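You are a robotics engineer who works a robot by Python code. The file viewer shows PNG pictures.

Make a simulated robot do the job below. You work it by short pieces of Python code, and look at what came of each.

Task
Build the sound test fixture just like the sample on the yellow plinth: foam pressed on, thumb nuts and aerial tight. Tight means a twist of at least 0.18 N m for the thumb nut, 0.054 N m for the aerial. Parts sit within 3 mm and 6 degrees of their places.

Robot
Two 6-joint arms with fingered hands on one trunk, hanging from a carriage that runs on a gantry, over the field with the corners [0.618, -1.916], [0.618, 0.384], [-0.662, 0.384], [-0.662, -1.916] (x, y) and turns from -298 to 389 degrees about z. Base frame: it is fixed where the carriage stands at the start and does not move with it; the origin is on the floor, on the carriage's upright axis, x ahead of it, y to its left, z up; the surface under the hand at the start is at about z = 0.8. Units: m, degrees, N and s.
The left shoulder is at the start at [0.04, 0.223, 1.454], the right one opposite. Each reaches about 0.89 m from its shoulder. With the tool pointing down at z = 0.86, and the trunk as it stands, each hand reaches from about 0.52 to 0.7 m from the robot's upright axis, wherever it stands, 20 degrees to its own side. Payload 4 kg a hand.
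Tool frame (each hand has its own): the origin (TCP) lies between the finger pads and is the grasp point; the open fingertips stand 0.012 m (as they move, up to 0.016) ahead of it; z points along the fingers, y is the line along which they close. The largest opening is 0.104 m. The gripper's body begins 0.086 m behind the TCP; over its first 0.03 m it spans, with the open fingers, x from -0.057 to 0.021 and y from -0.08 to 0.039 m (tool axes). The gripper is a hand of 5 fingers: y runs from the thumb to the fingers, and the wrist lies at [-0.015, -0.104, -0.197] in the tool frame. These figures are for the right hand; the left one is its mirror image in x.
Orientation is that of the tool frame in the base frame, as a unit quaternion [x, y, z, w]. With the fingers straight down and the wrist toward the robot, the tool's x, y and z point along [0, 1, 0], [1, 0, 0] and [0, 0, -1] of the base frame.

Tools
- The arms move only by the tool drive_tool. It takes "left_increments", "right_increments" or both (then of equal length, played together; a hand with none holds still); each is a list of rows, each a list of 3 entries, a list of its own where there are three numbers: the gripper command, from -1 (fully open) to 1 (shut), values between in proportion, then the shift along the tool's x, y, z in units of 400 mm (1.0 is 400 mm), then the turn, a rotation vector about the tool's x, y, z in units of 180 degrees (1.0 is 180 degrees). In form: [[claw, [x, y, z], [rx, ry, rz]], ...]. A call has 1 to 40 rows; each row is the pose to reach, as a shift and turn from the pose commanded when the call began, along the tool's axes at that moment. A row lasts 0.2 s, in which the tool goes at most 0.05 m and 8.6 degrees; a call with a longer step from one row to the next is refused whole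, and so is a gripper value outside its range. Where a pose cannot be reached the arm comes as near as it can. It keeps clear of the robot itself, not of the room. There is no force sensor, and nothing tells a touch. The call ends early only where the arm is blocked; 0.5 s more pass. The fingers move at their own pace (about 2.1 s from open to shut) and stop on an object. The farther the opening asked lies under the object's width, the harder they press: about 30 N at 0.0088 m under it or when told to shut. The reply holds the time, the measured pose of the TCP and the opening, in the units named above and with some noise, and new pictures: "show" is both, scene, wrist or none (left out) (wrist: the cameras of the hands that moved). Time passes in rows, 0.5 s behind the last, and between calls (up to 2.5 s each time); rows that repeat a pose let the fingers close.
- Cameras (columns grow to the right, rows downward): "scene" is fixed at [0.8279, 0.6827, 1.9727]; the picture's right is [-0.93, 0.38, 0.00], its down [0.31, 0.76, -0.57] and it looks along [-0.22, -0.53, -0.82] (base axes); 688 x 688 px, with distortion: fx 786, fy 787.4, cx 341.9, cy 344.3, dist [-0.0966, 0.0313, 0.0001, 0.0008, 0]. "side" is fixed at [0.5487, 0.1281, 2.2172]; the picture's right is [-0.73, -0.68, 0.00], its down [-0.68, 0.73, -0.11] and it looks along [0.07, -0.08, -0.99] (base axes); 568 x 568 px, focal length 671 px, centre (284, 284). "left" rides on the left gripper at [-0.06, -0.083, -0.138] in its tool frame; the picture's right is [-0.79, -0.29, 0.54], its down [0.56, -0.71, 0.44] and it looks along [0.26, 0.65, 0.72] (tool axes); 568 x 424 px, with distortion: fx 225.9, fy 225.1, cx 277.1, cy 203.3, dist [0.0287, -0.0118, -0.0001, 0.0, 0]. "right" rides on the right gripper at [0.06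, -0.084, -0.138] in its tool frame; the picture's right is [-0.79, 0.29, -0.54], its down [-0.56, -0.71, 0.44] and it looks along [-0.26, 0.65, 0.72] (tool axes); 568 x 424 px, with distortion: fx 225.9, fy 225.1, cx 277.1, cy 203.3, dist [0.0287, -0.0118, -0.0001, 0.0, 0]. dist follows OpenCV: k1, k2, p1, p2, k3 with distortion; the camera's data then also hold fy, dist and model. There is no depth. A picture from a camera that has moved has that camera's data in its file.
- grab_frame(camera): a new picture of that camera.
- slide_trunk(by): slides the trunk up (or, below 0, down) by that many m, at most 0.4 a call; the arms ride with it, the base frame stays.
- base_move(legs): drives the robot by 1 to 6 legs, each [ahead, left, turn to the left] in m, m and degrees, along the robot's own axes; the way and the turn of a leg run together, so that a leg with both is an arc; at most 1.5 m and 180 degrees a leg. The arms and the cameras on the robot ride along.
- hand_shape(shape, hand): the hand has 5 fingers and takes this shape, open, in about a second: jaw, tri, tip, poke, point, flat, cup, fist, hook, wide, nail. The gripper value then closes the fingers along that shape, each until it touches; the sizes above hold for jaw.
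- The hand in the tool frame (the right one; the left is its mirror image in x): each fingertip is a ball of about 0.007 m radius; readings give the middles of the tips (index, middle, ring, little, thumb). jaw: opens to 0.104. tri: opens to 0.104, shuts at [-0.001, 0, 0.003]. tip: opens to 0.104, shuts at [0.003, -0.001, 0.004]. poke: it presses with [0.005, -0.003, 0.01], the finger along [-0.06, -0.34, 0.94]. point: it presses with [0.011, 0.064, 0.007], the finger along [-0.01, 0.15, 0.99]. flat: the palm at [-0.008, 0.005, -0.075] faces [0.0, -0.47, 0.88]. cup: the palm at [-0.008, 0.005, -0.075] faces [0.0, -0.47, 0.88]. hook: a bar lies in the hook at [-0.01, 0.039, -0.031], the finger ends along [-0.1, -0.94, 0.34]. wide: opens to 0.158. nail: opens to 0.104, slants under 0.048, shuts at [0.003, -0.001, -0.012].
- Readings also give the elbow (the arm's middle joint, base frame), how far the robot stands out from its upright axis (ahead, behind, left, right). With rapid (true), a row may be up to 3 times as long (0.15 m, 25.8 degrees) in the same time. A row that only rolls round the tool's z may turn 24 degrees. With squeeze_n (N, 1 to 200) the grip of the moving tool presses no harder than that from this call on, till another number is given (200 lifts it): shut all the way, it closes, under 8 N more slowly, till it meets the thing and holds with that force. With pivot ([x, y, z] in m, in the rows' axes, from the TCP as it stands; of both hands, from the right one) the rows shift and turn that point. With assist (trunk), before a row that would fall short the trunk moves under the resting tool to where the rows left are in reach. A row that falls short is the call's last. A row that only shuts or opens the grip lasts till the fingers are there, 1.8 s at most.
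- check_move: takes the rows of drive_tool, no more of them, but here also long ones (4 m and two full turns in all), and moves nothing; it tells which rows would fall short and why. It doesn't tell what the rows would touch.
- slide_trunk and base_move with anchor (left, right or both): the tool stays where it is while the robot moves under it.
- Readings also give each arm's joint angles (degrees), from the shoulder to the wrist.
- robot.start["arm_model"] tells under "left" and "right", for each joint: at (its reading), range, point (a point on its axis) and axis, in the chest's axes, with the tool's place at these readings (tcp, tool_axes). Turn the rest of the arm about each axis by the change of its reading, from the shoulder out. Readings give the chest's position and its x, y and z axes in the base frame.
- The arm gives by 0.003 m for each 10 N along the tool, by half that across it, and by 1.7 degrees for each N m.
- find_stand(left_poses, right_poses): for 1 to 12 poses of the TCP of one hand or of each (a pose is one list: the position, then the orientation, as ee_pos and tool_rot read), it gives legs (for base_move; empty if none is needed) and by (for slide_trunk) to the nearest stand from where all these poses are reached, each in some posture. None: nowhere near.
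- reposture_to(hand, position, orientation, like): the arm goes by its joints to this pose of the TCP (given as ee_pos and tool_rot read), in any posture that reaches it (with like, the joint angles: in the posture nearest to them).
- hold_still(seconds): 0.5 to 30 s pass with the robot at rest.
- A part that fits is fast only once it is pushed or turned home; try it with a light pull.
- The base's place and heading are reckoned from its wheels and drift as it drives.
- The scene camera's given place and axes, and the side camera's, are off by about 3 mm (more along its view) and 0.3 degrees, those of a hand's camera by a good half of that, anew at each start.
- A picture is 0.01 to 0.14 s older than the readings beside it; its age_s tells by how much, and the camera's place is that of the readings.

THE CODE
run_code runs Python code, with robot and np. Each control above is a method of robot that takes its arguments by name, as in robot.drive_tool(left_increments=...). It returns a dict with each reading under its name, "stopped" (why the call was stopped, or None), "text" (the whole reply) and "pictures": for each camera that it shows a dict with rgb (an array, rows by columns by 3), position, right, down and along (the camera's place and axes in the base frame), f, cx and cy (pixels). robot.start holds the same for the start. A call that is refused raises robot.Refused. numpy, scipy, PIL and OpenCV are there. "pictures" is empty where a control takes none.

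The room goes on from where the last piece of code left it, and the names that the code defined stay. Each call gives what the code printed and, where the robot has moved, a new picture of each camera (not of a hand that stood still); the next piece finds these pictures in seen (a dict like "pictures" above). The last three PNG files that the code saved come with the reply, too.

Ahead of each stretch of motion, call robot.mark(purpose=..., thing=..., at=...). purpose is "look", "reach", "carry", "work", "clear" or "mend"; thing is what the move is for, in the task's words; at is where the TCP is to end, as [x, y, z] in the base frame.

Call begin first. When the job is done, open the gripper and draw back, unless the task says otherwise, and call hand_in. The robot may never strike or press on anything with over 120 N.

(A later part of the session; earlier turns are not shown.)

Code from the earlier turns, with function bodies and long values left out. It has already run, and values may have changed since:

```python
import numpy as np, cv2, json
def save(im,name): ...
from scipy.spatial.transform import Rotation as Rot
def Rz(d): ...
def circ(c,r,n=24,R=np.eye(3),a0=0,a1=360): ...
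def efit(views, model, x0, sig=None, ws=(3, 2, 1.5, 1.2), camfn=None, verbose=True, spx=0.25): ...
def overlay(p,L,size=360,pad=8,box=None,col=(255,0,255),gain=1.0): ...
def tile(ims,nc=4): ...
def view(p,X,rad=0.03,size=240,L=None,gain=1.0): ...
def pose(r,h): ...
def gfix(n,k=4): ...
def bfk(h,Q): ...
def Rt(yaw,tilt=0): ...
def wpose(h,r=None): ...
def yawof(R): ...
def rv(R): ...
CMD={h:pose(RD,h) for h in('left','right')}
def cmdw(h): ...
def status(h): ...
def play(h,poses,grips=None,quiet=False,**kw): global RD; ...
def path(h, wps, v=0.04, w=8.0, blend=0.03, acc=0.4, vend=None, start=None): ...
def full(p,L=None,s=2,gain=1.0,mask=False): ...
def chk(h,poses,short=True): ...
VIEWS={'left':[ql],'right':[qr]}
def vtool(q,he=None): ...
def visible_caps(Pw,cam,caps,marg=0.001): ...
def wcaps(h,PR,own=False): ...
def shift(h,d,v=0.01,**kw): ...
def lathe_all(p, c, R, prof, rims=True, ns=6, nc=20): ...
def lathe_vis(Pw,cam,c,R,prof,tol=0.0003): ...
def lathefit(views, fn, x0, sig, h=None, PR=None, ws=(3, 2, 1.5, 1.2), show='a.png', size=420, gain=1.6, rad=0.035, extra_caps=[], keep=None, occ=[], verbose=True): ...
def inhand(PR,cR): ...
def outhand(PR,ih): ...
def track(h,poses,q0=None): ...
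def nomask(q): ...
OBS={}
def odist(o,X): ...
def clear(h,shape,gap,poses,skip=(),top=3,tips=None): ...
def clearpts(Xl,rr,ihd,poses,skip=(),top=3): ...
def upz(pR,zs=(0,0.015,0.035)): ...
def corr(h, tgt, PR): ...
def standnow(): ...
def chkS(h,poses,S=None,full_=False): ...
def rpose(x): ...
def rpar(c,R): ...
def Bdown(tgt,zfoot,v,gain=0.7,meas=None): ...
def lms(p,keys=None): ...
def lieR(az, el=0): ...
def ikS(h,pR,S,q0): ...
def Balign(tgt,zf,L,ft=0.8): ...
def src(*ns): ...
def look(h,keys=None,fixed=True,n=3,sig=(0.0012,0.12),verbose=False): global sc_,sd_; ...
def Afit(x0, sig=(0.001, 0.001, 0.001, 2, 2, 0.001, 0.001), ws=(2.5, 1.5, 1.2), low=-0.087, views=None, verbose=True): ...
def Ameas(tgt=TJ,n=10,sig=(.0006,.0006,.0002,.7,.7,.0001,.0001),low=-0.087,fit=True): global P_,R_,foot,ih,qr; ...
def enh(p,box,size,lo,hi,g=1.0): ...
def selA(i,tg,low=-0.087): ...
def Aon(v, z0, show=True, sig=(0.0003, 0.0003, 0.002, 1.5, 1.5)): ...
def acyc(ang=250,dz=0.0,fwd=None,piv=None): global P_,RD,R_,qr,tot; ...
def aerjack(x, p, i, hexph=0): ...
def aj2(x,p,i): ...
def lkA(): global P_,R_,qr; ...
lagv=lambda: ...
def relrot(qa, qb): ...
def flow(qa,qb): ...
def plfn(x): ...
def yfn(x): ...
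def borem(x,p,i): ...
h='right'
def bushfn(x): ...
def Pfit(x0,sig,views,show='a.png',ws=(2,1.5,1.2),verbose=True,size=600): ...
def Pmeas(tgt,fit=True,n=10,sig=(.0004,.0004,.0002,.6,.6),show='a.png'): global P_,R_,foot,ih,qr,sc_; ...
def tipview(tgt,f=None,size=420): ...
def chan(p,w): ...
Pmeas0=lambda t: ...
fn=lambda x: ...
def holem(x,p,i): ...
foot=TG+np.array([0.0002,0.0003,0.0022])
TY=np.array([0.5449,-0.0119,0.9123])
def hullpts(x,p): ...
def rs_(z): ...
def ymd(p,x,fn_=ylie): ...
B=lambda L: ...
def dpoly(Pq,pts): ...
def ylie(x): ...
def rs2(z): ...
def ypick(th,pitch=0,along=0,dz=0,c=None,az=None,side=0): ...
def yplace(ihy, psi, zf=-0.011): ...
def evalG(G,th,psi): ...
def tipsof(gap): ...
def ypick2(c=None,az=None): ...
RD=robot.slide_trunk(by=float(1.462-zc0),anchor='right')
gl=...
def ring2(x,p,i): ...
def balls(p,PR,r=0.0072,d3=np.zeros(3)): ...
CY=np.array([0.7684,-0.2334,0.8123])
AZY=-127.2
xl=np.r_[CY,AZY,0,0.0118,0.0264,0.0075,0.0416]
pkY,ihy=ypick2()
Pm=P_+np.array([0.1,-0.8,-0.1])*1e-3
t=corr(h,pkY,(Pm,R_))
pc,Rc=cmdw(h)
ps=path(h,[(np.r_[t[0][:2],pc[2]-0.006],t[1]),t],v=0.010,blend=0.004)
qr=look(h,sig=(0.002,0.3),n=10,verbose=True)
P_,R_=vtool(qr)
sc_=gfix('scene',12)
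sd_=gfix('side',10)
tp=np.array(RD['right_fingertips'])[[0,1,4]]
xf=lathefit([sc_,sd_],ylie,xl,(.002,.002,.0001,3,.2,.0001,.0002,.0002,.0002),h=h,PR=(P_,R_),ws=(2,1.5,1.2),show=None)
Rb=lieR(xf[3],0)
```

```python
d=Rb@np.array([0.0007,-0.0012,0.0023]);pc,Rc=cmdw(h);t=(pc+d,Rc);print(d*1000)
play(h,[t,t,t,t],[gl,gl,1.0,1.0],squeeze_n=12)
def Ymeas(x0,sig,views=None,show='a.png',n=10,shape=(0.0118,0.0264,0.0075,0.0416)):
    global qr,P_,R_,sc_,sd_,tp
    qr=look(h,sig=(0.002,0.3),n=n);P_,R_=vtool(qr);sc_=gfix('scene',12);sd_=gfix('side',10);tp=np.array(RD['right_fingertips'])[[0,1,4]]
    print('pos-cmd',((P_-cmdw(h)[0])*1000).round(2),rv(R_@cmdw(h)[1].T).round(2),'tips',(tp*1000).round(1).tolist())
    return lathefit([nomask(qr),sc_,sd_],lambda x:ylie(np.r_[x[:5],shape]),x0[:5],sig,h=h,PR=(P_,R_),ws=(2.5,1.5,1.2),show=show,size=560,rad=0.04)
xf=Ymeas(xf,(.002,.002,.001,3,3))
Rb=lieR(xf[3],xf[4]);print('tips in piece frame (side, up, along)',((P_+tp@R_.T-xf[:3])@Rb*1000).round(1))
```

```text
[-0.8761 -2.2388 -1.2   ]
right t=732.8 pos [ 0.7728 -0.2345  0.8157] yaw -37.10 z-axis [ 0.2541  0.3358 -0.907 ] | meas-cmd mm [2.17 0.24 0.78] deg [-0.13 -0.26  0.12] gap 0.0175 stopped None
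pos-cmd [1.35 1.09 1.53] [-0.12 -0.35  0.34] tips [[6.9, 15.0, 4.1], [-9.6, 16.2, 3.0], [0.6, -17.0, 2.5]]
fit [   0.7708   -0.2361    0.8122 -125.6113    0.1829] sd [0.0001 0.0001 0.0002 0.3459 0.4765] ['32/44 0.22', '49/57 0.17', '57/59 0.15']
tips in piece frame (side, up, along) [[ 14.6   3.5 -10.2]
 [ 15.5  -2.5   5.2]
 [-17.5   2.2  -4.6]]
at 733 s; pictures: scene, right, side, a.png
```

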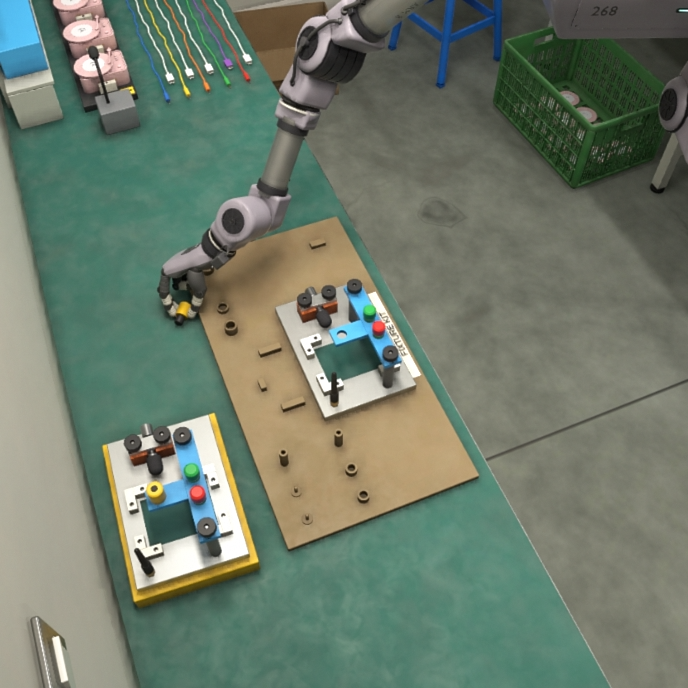

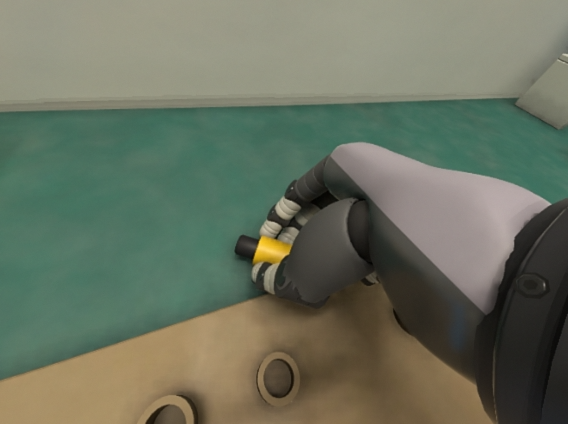

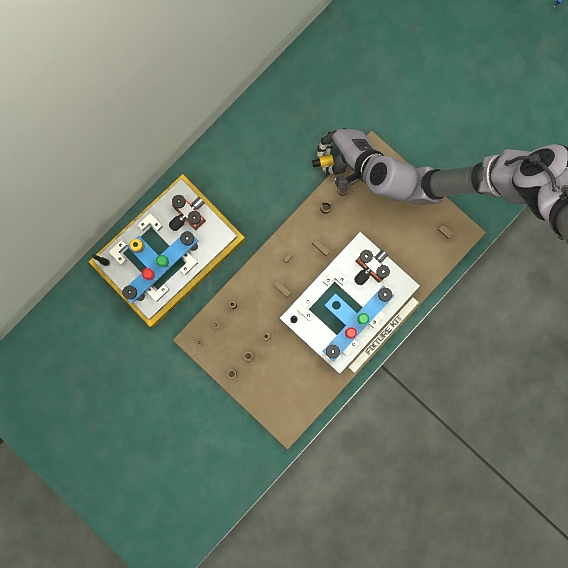

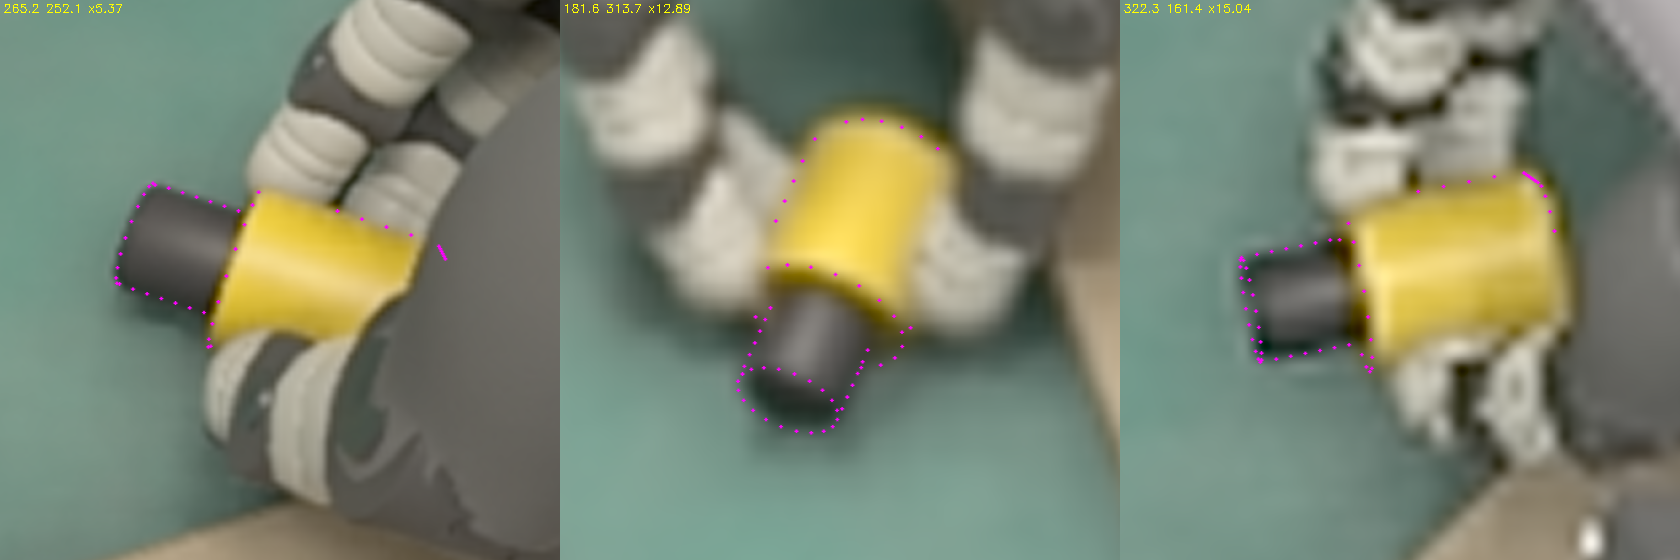

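```python
def ypose(x): c,R,_,_=ylie(np.r_[x[:5],0.0118,0.0264,0.0075,0.0416]);return c,R
def ypar(c,R): a=R[:,2];return np.r_[c-a*0.0132,np.degrees(np.arctan2(a[1],a[0])),np.degrees(np.arcsin(a[2]))]
ih=inhand((P_,R_),ypose(xf));print(ih[0]*1000,ih[1][:,2]);qa=qr
shift(h,[0,0,0.008],v=0.005)
xf=Ymeas(xf+[0,0,0.007,0,0],(.002,.002,.002,3,3))
ih=inhand((P_,R_),ypose(xf));print(ih[0]*1000,ih[1][:,2])
Rb=lieR(xf[3],xf[4]);print('tips in piece frame (side, up, along)',((P_+tp@R_.T-xf[:3])@Rb*1000).round(1))
save(tile([overlay(q,[],600,box=(268,252,40),gain=1.6) for q in(qa,qr)],2),'b.png')
```

```text
[-16.086    0.8817  -2.8439] [-0.905   0.0222 -0.4247]
right t=734.0 pos [ 0.7705 -0.2355  0.8215] yaw -37.34 z-axis [ 0.2556  0.3376 -0.9059] | meas-cmd mm [-0.13 -0.76 -1.42] deg [ 0.05 -0.26 -0.12] gap 0.0161 stopped None
pos-cmd [-0.39  0.01 -1.05] [ 0.05 -0.06  0.22] tips [[6.9, 15.0, 4.1], [-9.9, 16.3, 4.0], [-0.2, -18.3, 2.9]]
fit [   0.7686   -0.2365    0.8174 -126.0169    0.5702] sd [0.0001 0.0001 0.0002 0.3785 0.5052] ['36/50 0.34', '48/58 0.22', '59/61 0.18']
[-15.9832   0.1132  -2.5633] [-0.9024  0.0172 -0.4305]
tips in piece frame (side, up, along) [[ 15.3   3.8 -10.1]
 [ 16.3  -3.4   5.2]
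 [-18.1   2.   -3.7]]
at 734 s; pictures: scene, right, side, a.png, b.png
```

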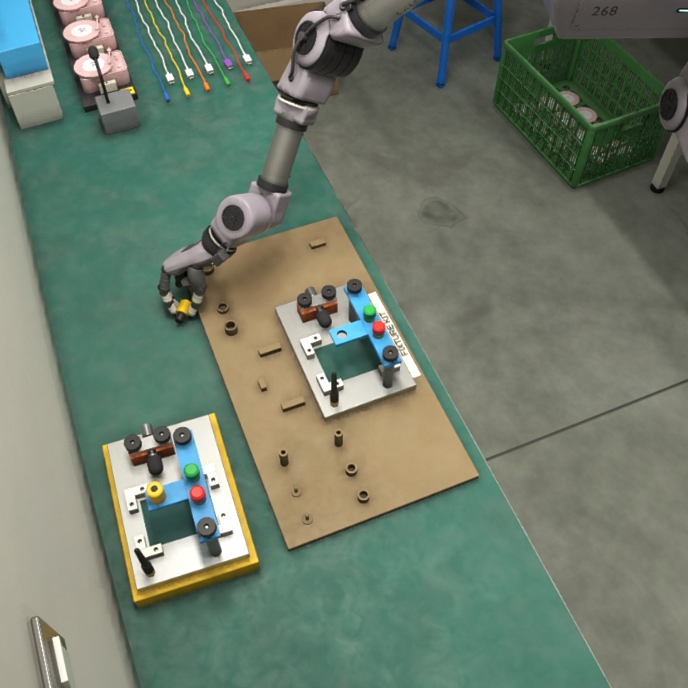

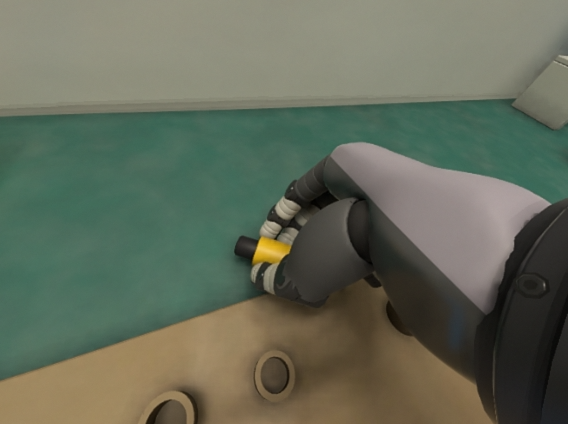

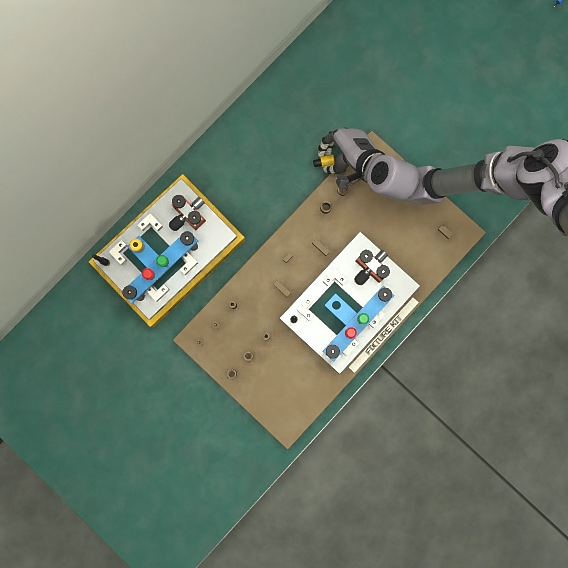

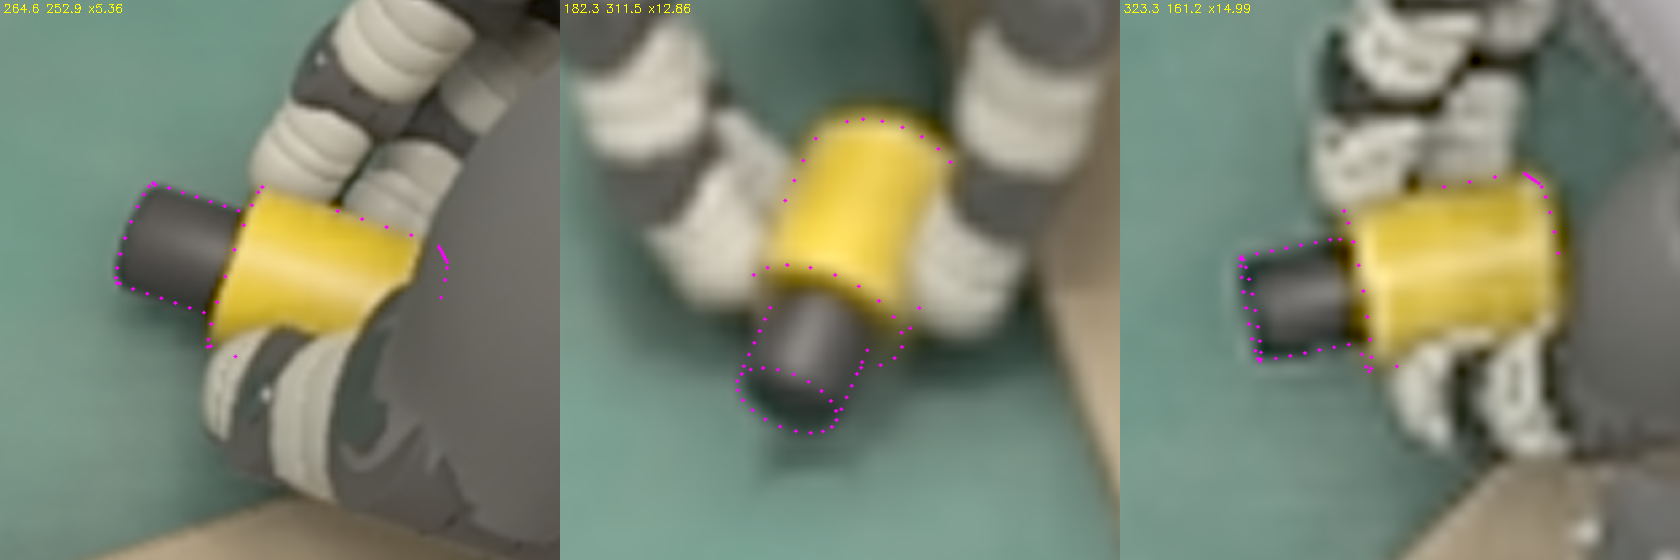

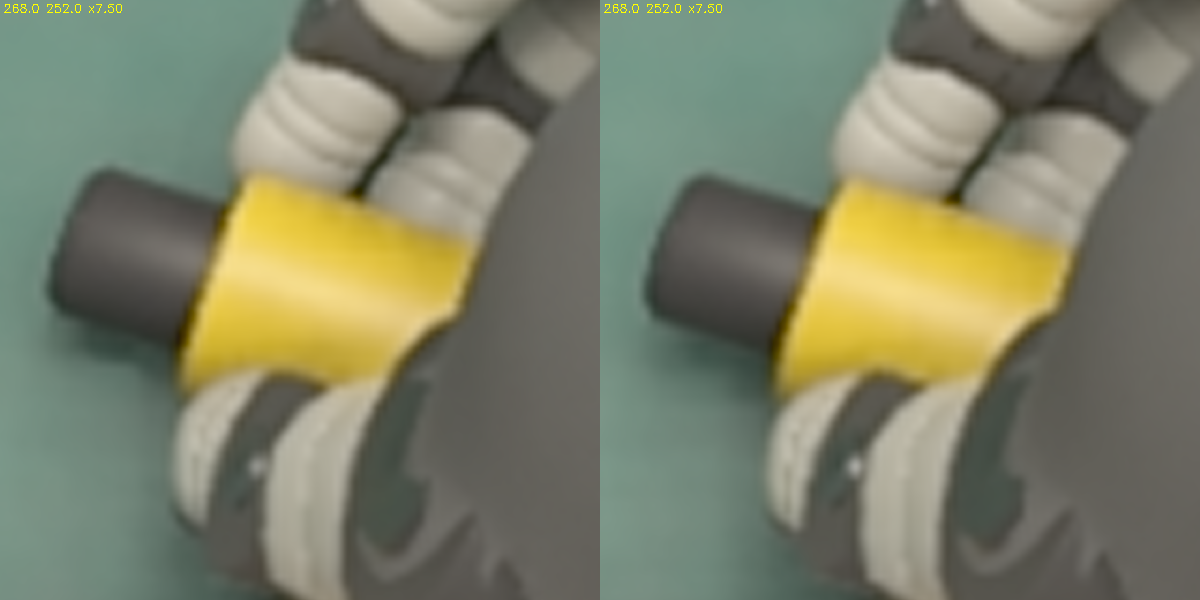

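```python
OBS.pop('yl',None)
def yplace(ihy,psi,zf):
    a=ihy[1][:,2];v=np.cross(a,[0,0,-1.]);R1=Rot.from_rotvec(v/np.linalg.norm(v)*np.arctan2(np.linalg.norm(v),-a[2])).as_matrix()
    R=Rt(0)@R1;R=Rz(psi-yawof(R))@R
    return TY+[0,0,zf+0.0416]-R@ihy[0],R
Sq=standnow();dzT=1.505-Sq[3];Sq[3]=1.505
pc,Rc=cmdw(h);st=(pc+[0,0,dzT],Rc)
tpsH=[tp[0],tp[1],0,0,tp[2]]
Xl=np.array([[0,0,z] for z in np.linspace(-0.0416,0,9)]);rr=np.where(Xl[:,2]<-0.03,0.0076,0.012)
def armclear(Q,S):
    pp,RR,pts,axs=bfk(h,np.atleast_2d(Q));Rb=Rz(S[2]);best={}
    for P in pts:
        W=np.array(S)[[0,1,3]]+P@Rb.T;s=np.linspace(0,1,10)[:,None];X=np.vstack([W[2]+s*(W[3]-W[2]),W[3]+s*(W[4]-W[3]),W[4]+s*(W[5]-W[4])])
        for k,o in OBS.items(): best[k]=min(best.get(k,9),odist(o,X).min()-0.055)
    return [(k,round(v*1000)) for k,v in sorted(best.items(),key=lambda kv:kv[1])[:2]]
for psi in(-14,-10,-6):
    hvP=yplace(ih,psi,0.007);pl=yplace(ih,psi,-0.0095)
    sl=lambda f:(Rot.from_rotvec(f*Rot.from_matrix(hvP[1]@Rc.T).as_rotvec())*Rot.from_matrix(Rc)).as_matrix()
    ps=path(h,[(np.r_[0.735,-0.20,0.925],sl(0.2)),(np.r_[0.62,-0.085,0.962],sl(0.7)),(hvP[0]+[0.012,-0.012,0.012],sl(0.97)),hvP],v=0.025,w=7,blend=0.02,start=st)
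    q=ikS(h,st,Sq,RD['right_joint angles'])[0];Qs=[];ms=[]
    for p_ in ps+[pl]: q,m=ikS(h,p_,Sq,q);Qs.append(q);ms.append(round(m))
    Qs=np.array(Qs);print(psi,len(ps),ms,'max step',np.abs(np.diff(Qs,axis=0)).max(0).round(0),Qs[-1].round(0))
    print('  hand',clear(h,'tri',None,ps,top=4,tips=tpsH),'part',clearpts(Xl,rr,ih,ps[:-1]),'arm',armclear(Qs,Sq))
    print('  at seat',clear(h,'tri',None,[pl],top=4,tips=tpsH),clear(h,'tri',None,upz(pl),top=3,tips=tipsof(0.028)),chkS(h,[hvP,pl],Sq))
```

```text
-14 16 [18, 22, 27, 27, 31, 33, 27, 20, 14, 10, 7, 5, 4, 3, 4, 4, 4] max step [ 6.  5.  0.  9.  8. 10.  9.] [  21.    5.    0.   33.  -43. -107.   67.]
  hand [('red', 16.7, 'th1'), ('T2', 18.2, 'idx0'), ('green', 25.1, 'th0'), ('bushR', 28.1, 'th1')] part [('T2', 4.8), ('green', 38.4), ('T1', 40.0)] arm [('nut4', 50), ('studLL', 58)]
  at seat [('T2', 1.7, 'idx0'), ('red', 11.1, 'th1'), ('aer', 13.6, 'idx2'), ('bushR', 16.4, 'th1')] [('T2', 2.5, 'idx0'), ('red', 9.2, 'th1'), ('aer', 13.6, 'idx2')] ok
-10 16 [18, 22, 27, 27, 30, 33, 28, 21, 16, 11, 8, 7, 6, 5, 5, 6, 6] max step [ 6.  5.  0.  9.  7. 10.  9.] [  18.    4.    0.   37.  -47. -106.   64.]
  hand [('red', 15.2, 'th1'), ('T2', 18.2, 'idx0'), ('green', 24.2, 'th0'), ('bushR', 27.0, 'th1')] part [('T2', 4.8), ('green', 38.4), ('T1', 40.0)] arm [('nut4', 47), ('studLL', 55)]
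  at seat [('T2', 1.7, 'idx0'), ('red', 9.2, 'th1'), ('aer', 12.8, 'idx2'), ('bushR', 14.8, 'th1')] [('T2', 2.5, 'idx0'), ('red', 7.2, 'th1'), ('aer', 12.7, 'idx2')] ok
-6 16 [18, 22, 27, 27, 30, 33, 29, 22, 17, 13, 10, 9, 8, 7, 7, 8, 8] max step [ 5.  5.  0.  9.  7. 10. 10.] [  15.    3.    0.   40.  -50. -105.   62.]
  hand [('red', 13.9, 'th1'), ('T2', 18.2, 'idx0'), ('green', 23.4, 'th0'), ('bushR', 26.1, 'th1')] part [('T2', 4.8), ('green', 38.4), ('T1', 39.9)] arm [('nut4', 45), ('studLL', 52)]
  at seat [('T2', 1.7, 'idx0'), ('red', 7.4, 'th1'), ('aer', 12.6, 'idx2'), ('bushR', 13.4, 'th1')] [('T2', 2.5, 'idx0'), ('red', 5.4, 'th1'), ('bushR', 11.8, 'th1')] ok
at 734 s; pictures: scene, side
```

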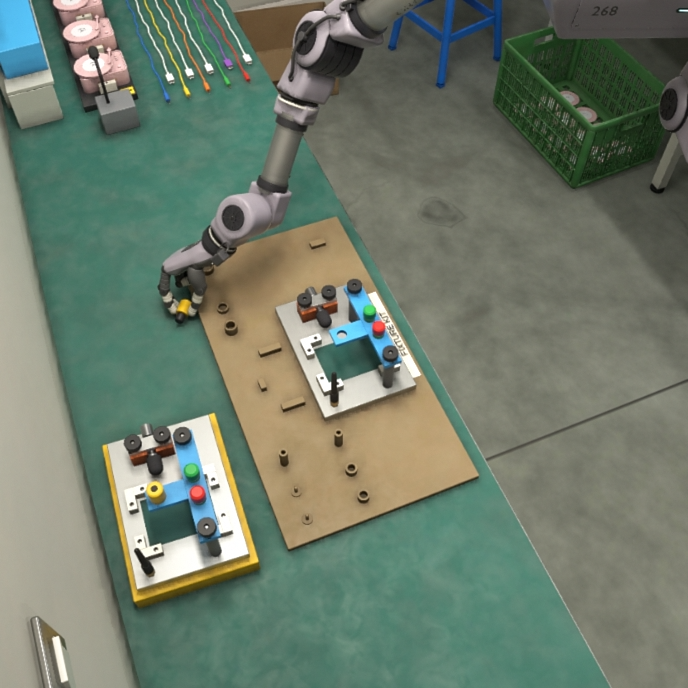

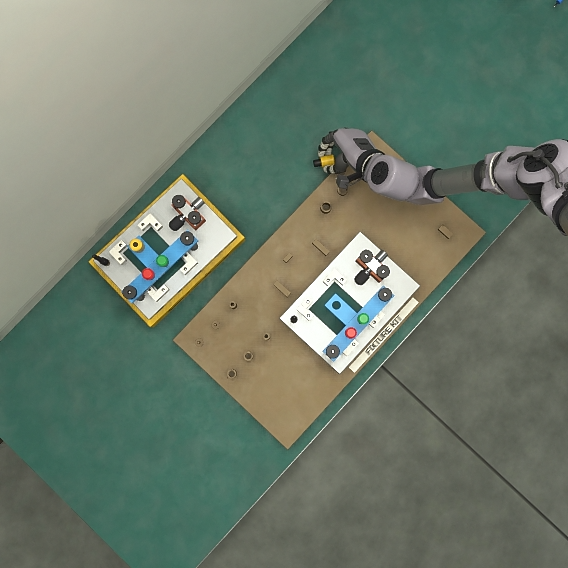

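```python
psi=-8;hvP=yplace(ih,psi,0.009)
robot.mark(purpose='carry',thing='yellow piece',at=[float(v) for v in yplace(ih,psi,-0.0095)[0]])
before=wpose(h)[0];z0_=standnow()[3]
RD=robot.slide_trunk(by=float(dzT));print(RD['stopped'],wpose(h)[0]-before,standnow(),RD['right_finger_gap'])
CMD[h]=(CMD[h][0]+[0,0,dzT],CMD[h][1]);CMD['left']=pose(RD,'left');status(h)
assert RD['right_finger_gap']>0.013
pc,Rc=cmdw(h)
ps=path(h,[(np.r_[0.735,-0.20,0.925],sl(0.2)),(np.r_[0.62,-0.085,0.964],sl(0.7)),(hvP[0]+[0.012,-0.012,0.011],sl(0.97)),hvP],v=0.025,w=7,blend=0.02)
t=chk(h,ps);print(t,track(h,ps)[1].round(0));assert t.startswith('every')
play(h,ps)
qr=look(h,sig=(0.002,0.3),n=10,verbose=True);P_,R_=vtool(qr);sc_=gfix('scene',12);sd_=gfix('side',12);tp=np.array(RD['right_fingertips'])[[0,1,4]]
print('pos-cmd',((P_-cmdw(h)[0])*1000).round(2),rv(R_@cmdw(h)[1].T).round(2),'tips',(tp*1000).round(1).tolist(),standnow(),RD['right_joint angles'])
def yup(x):
    c,R=rpose(x);rh,hh,rs,Lt=x[5:9] if len(x)>5 else (0.0118,0.0264,0.0075,0.0416)
    return c,R,[(-Lt,-hh,rs,rs),(-hh,0,rh,rh),(0,0.002,rh,rh-0.002)],[(0.002,rh-0.002),(-hh,rh),(-Lt,rs)]
x0=rpar(*outhand((P_,R_),ih));print(x0)
save(full(qr,lms(qr),gain=1.4),'b.png')
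save(tile([view(p,TY+[0,0,0.02],0.045,560,ymd(p,x0,yup)+[circ(TY,0.0082,24)],1.5) for p in(qr,sc_,sd_)],3),'a.png')
```

```text
None [ 0.0005 -0.0009  0.044 ] [ 0.0445 -0.135  71.3553  1.5031] 0.0161
right t=735.2 pos [ 0.771  -0.2364  0.8655] yaw -37.13 z-axis [ 0.2517  0.3407 -0.9058] | meas-cmd mm [ 0.37 -1.66  0.13] deg [ 0.19 -0.1   0.09] gap 0.0161 stopped None
every row is in reach
right fingertips at the last pose, as now bent (base frame): [[0.56, -0.011, 0.94], [0.56, -0.018, 0.955], [0.547, 0.04, 1.0], [0.544, 0.037, 1.016], [0.527, -0.008, 0.946]] [18. 23. 26. 26. 30. 33. 28. 21. 16. 11.  9.  7.  6.  5.  6.  6.]
right t=738.9 pos [ 0.5441 -0.009   0.9472] yaw -8.05 z-axis [-0.1192 -0.893  -0.434 ] | meas-cmd mm [-1.57 -1.63 -0.12] deg [ 0.23  0.02 -0.05] gap 0.0161 stopped None
loc [1.72 1.31 2.05] [ 0.45  0.09 -0.37] score 161/262
pos-cmd [-0.78 -1.17  0.16] [ 0.77  0.16 -0.38] tips [[6.9, 15.0, 4.1], [-9.9, 16.3, 4.0], [0.0, -17.0, 3.3]] [ 0.0445 -0.1349 71.3553  1.5031] [13.9, 3.7, 0.0, 46.8, -49.2, -108.8, 59.1]
[ 0.5441 -0.0133  0.963   0.7712  0.1572]
at 739 s; pictures: scene, right, left, side, b.png, a.png
```

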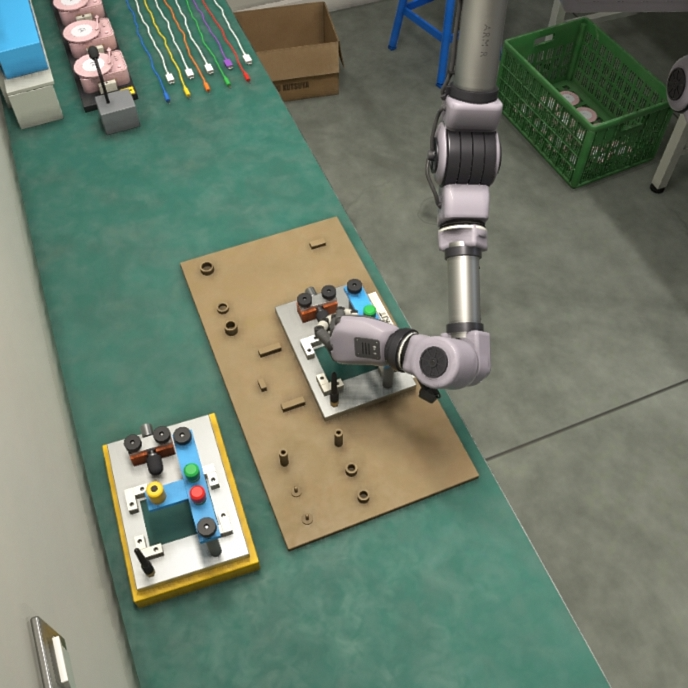

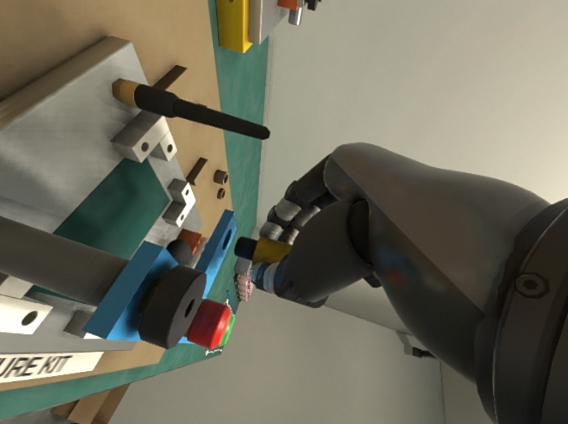

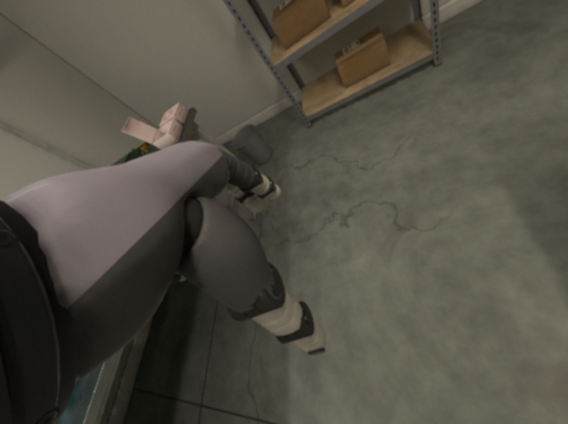

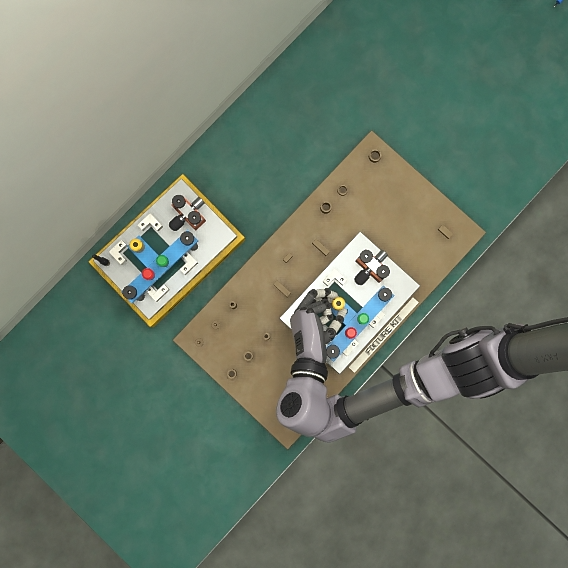

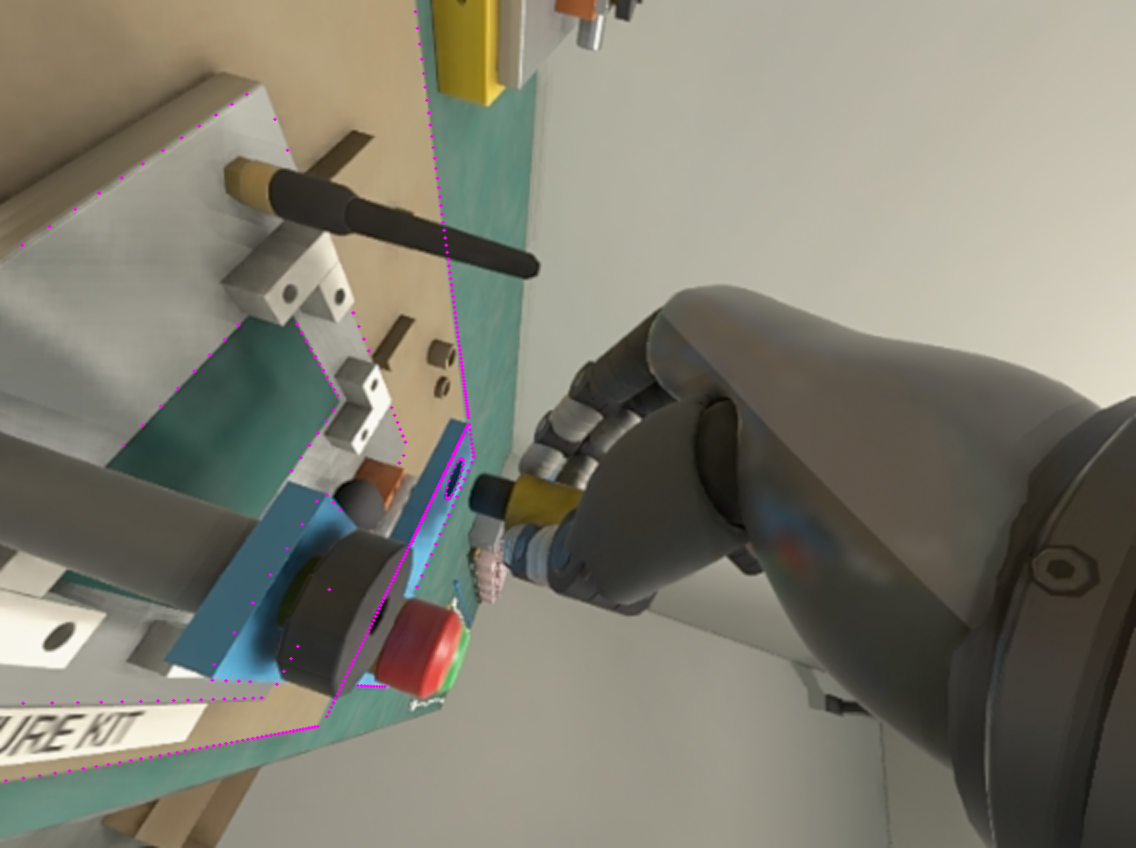

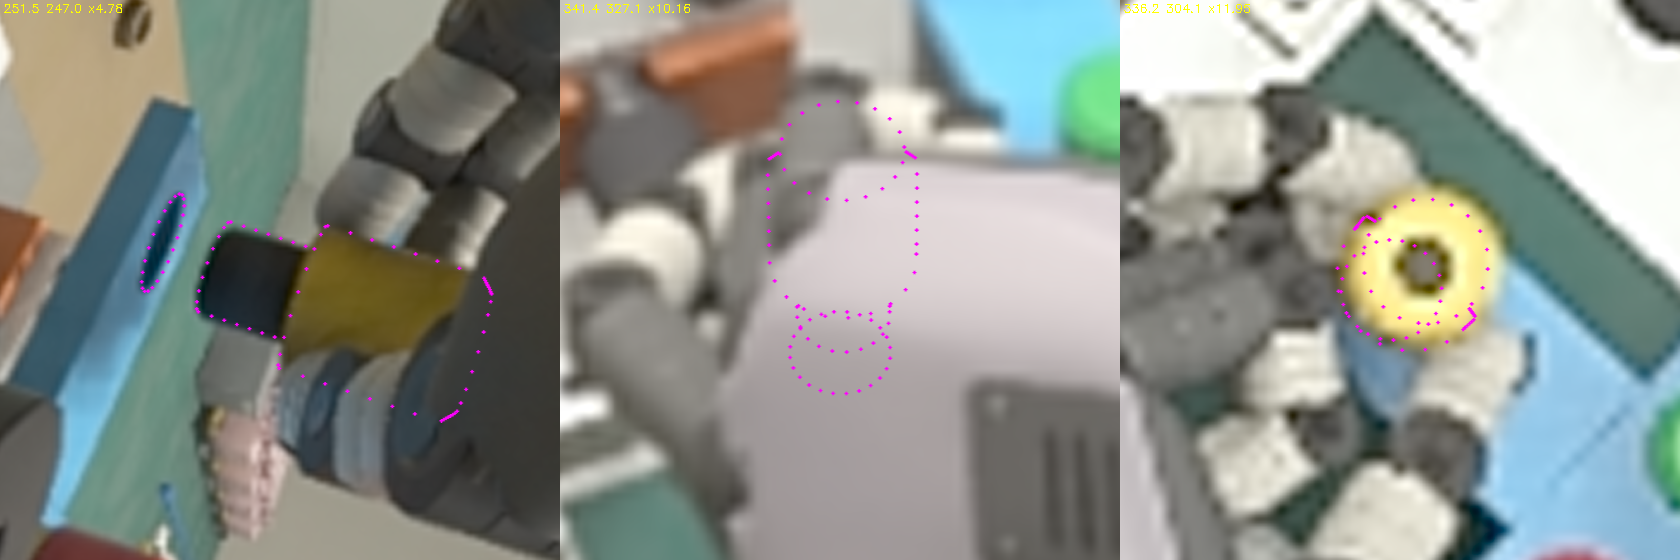

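```python
dS=np.array([0.5445,-0.0128,0.9123])-TY   # side camera's own offset at the hole
def sideS(): return dict(sd_,position=sd_['position']-dS)
def dotm(x): c,R=rpose(x);return circ(c+R[:,2]*0.002,0.0043,16,R)
def Yup(x0,sig=(.0015,.0015,.001,.7,.7),show='a.png'):
    V=[nomask(qr),sideS()];sel=[];c,R,prof,rims=yup(x0)
    for i,p in enumerate(V):
        Pw,_=lathe_all(p,c,R,prof,rims);v=lathe_vis(Pw,p['position'],c,R,prof)&visible_caps(Pw,p['position'],wcaps(h,(P_,R_),own=(i==0))[:15],0.0005)&(Pw[:,2]>TY[2]+0.0005);sel.append(v)
    def md(x,p,i):
        Pw,Tw=lathe_all(p,*yup(x));L=[(Pw[sel[i]],Tw[sel[i]])]
        if i==1:
            c,R=rpose(x);L=[dotm(x),circ(c,0.0118,14,R,200,400)]
        return L
    x=efit(V,md,x0,sig,ws=(2,1.5,1.2))
    xh=efit([nomask(qr)],lambda x,p,i:[circ(x[:3],0.0082,32)],TY,[.001,.0002,.001],ws=(1.5,1.2),verbose=False)
    c,R=rpose(x);f=c+R@[0,0,-0.0416];print('hole in hand view',((xh-TY)*1000).round(2),'foot-hole',((f-TY)*1000).round(2),'top-hole',((c-TY)*1000).round(2),'tilt',x[3:].round(2))
    save(tile([view(V[0],TY+[0,0,0.015],0.03,700,md(x,V[0],0)+[circ(xh,0.0082,24)],1.7),view(V[1],c,0.03,700,md(x,V[1],1),1.2)],2),show)
    return x,xh
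x,xh=Yup(x0)
ih2=inhand((P_,R_),rpose(x));print(ih[0]*1000,ih[1][:,2],ih2[0]*1000,ih2[1][:,2])
save(tile([overlay(q,[],600,box=(268,252,40),gain=g_) for q,g_ in((VIEWS['right'][-2],1.6),(qr,2.2))],2),'b.png')
```

```text
fit [ 0.544  -0.0119  0.9629 -0.1781  1.3906] sd [0.0001 0.0002 0.0001 0.5389 0.2981] ['36/46 0.25', '30/30 0.22']
hole in hand view [-0.06  0.   -0.18] foot-hole [-1.91 -0.09  8.99] top-hole [-0.9   0.04 50.58] tilt [-0.18  1.39]
[-15.9832   0.1132  -2.5633] [-0.9024  0.0172 -0.4305] [-15.2693  -0.229   -3.7484] [-0.8934  0.036  -0.4478]
at 739 s; pictures: a.png, b.png
```

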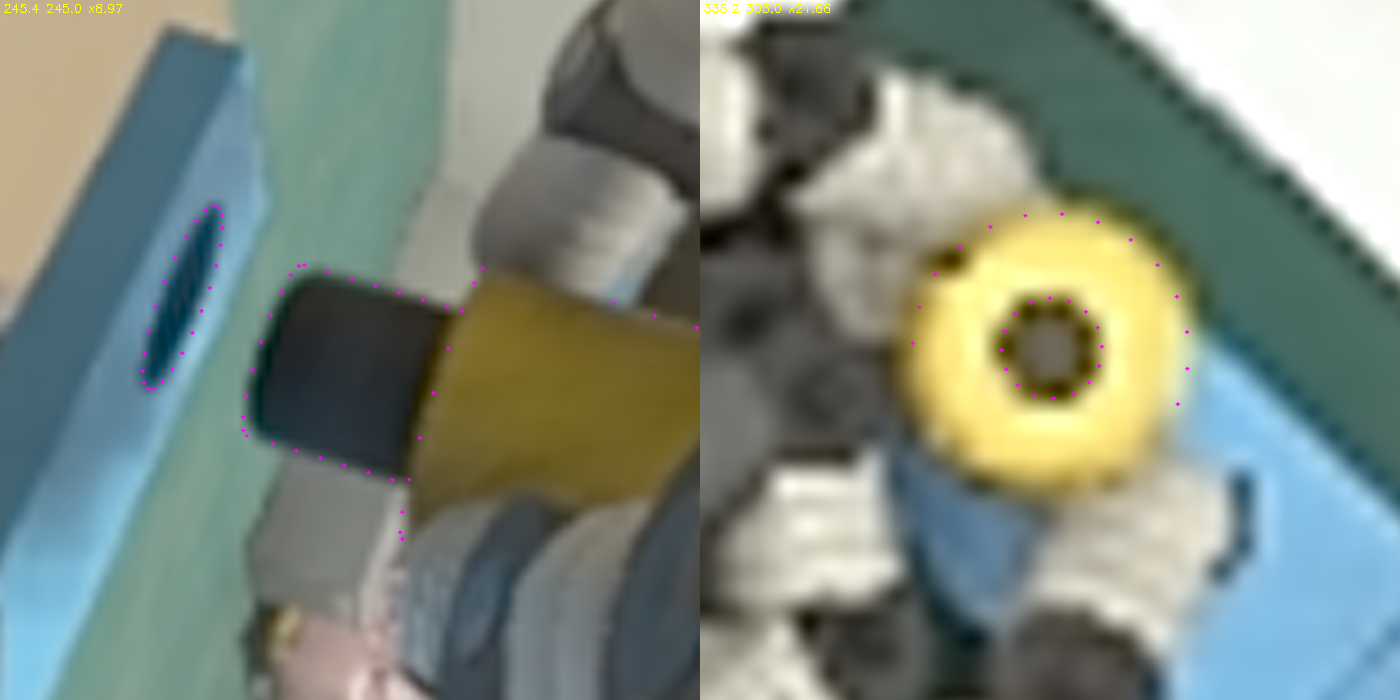

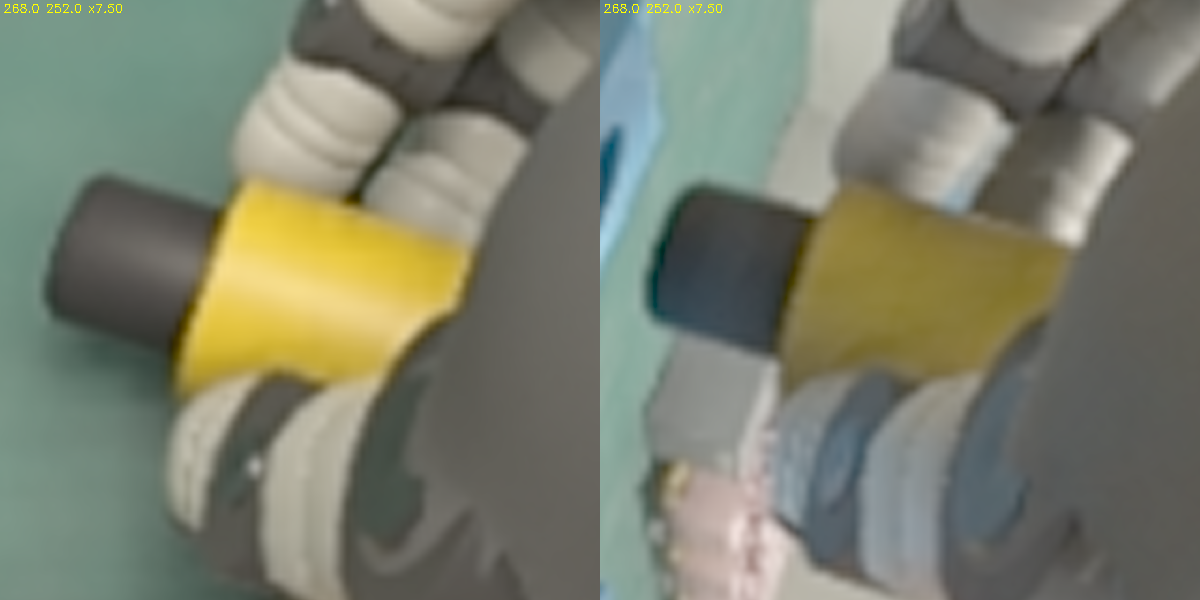

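```python
x[3]=0.15;ih=inhand((P_,R_),rpose(x))
Balign(TY,0.0022,0.0416)
def Ym(tgt=None,fit=True):
    global qr,P_,R_,sd_,sc_,ih,foot,x,tp
    qr=look(h,sig=(0.002,0.3),n=10,verbose=True);P_,R_=vtool(qr);sd_=gfix('side',12);tp=np.array(RD['right_fingertips'])[[0,1,4]]
    print('pos-cmd',((P_-cmdw(h)[0])*1000).round(2),rv(R_@cmdw(h)[1].T).round(2),'read-cmd',((wpose(h)[0]-cmdw(h)[0])*1000).round(1),'tips',(tp*1000).round(1).tolist())
    x0=rpar(*outhand((P_,R_),ih));c,R=rpose(x0);print('pred foot',((c+R@[0,0,-0.0416]-TY)*1000).round(2),x0[3:].round(2))
    x,xh=Yup(x0,sig=(.001,.001,.001,.3,.7));c,R=rpose(x);foot=c+R@[0,0,-0.0416]-(xh-TY);ih=inhand((P_,R_),(c,R))
Ym()
```

```text
corr [ 1.4 -0.1 -6.8] [-0.1 -1.1 -0. ]
loc [0.68 0.83 0.34] [ 0.07  0.12 -0.18] score 177/266
pos-cmd [-0.48 -0.08 -0.08] [-0.12  0.41 -0.22] read-cmd [-0.6  0.2 -0.5] tips [[6.9, 15.0, 4.1], [-9.9, 16.3, 4.0], [0.0, -17.0, 3.3]]
pred foot [0.19 0.68 2.02] [-0.87  0.53]
fit [ 0.5458 -0.0113  0.9558 -0.9214  0.8959] sd [0.0001 0.0002 0.0001 0.2873 0.2399] ['31/47 0.21', '29/30 0.17']
hole in hand view [ 0.12  0.02 -0.15] foot-hole [ 0.26 -0.07  1.93] top-hole [ 0.91  0.59 43.52] tilt [-0.92  0.9 ]
at 740 s; pictures: scene, right, side, a.png
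```

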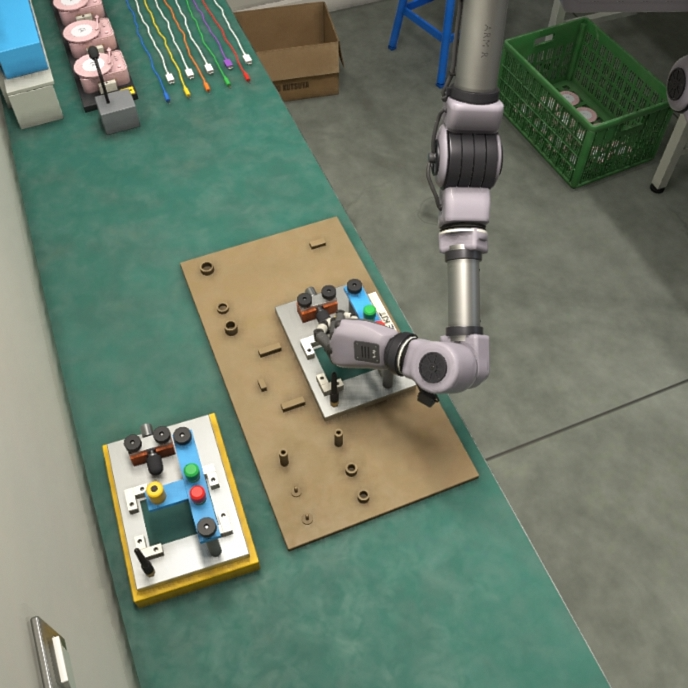

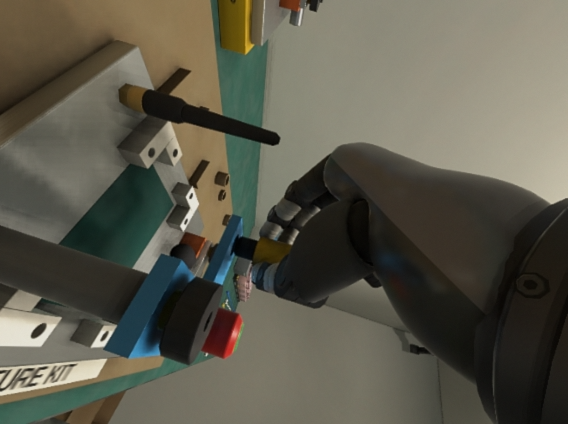

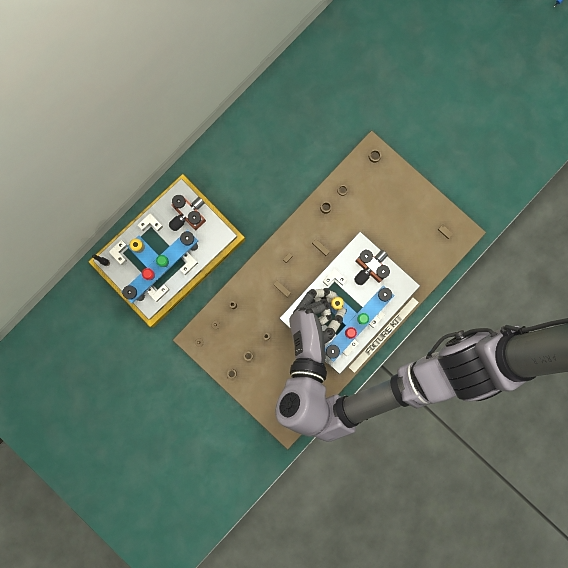

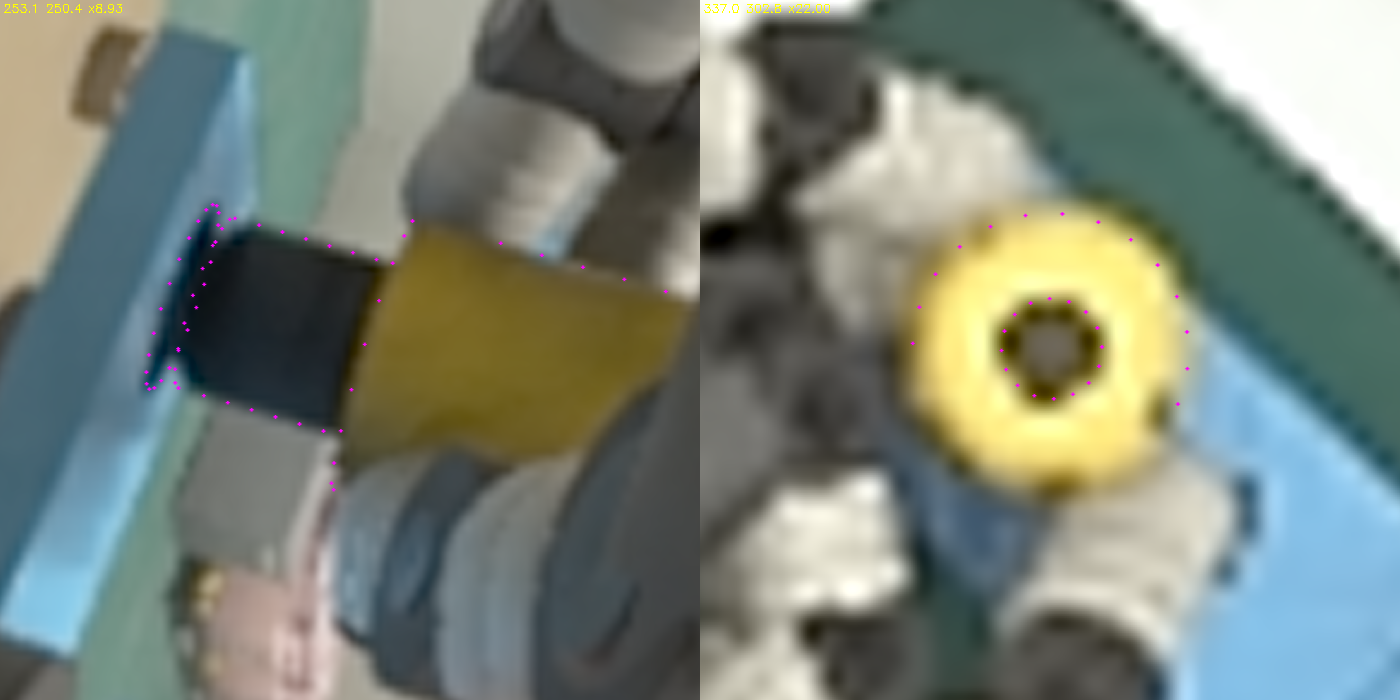

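```python
foot=TY+np.array([0.15,0.4,2.0])*1e-3
Bdown(TY,-0.004,0.003,gain=0.8,meas=Ym)
```

```text
loc [-0.03  0.53  0.32] [-0.05  0.07 -0.07] score 168/260
pos-cmd [-0.15  2.27  1.49] [-0.3   0.41 -0.18] read-cmd [0.1 1.7 1.2] tips [[7.7, 14.0, 3.9], [-10.7, 15.6, 3.0], [0.0, -17.0, 3.3]]
pred foot [ 0.48  1.87 -2.49] [-1.1  0.9]
fit [ 0.5455 -0.0071  0.9517 -1.2427  2.8413] sd [0.0001 0.0002 0.0001 0.2871 0.2693] ['24/33 0.14', '30/30 0.21']
hole in hand view [-0.41  0.   -0.14] foot-hole [-1.47  3.87 -2.15] top-hole [ 0.59  4.77 39.39] tilt [-1.24  2.84]
lag 2.0 mm
at 741 s; pictures: scene, right, side, a.png
```

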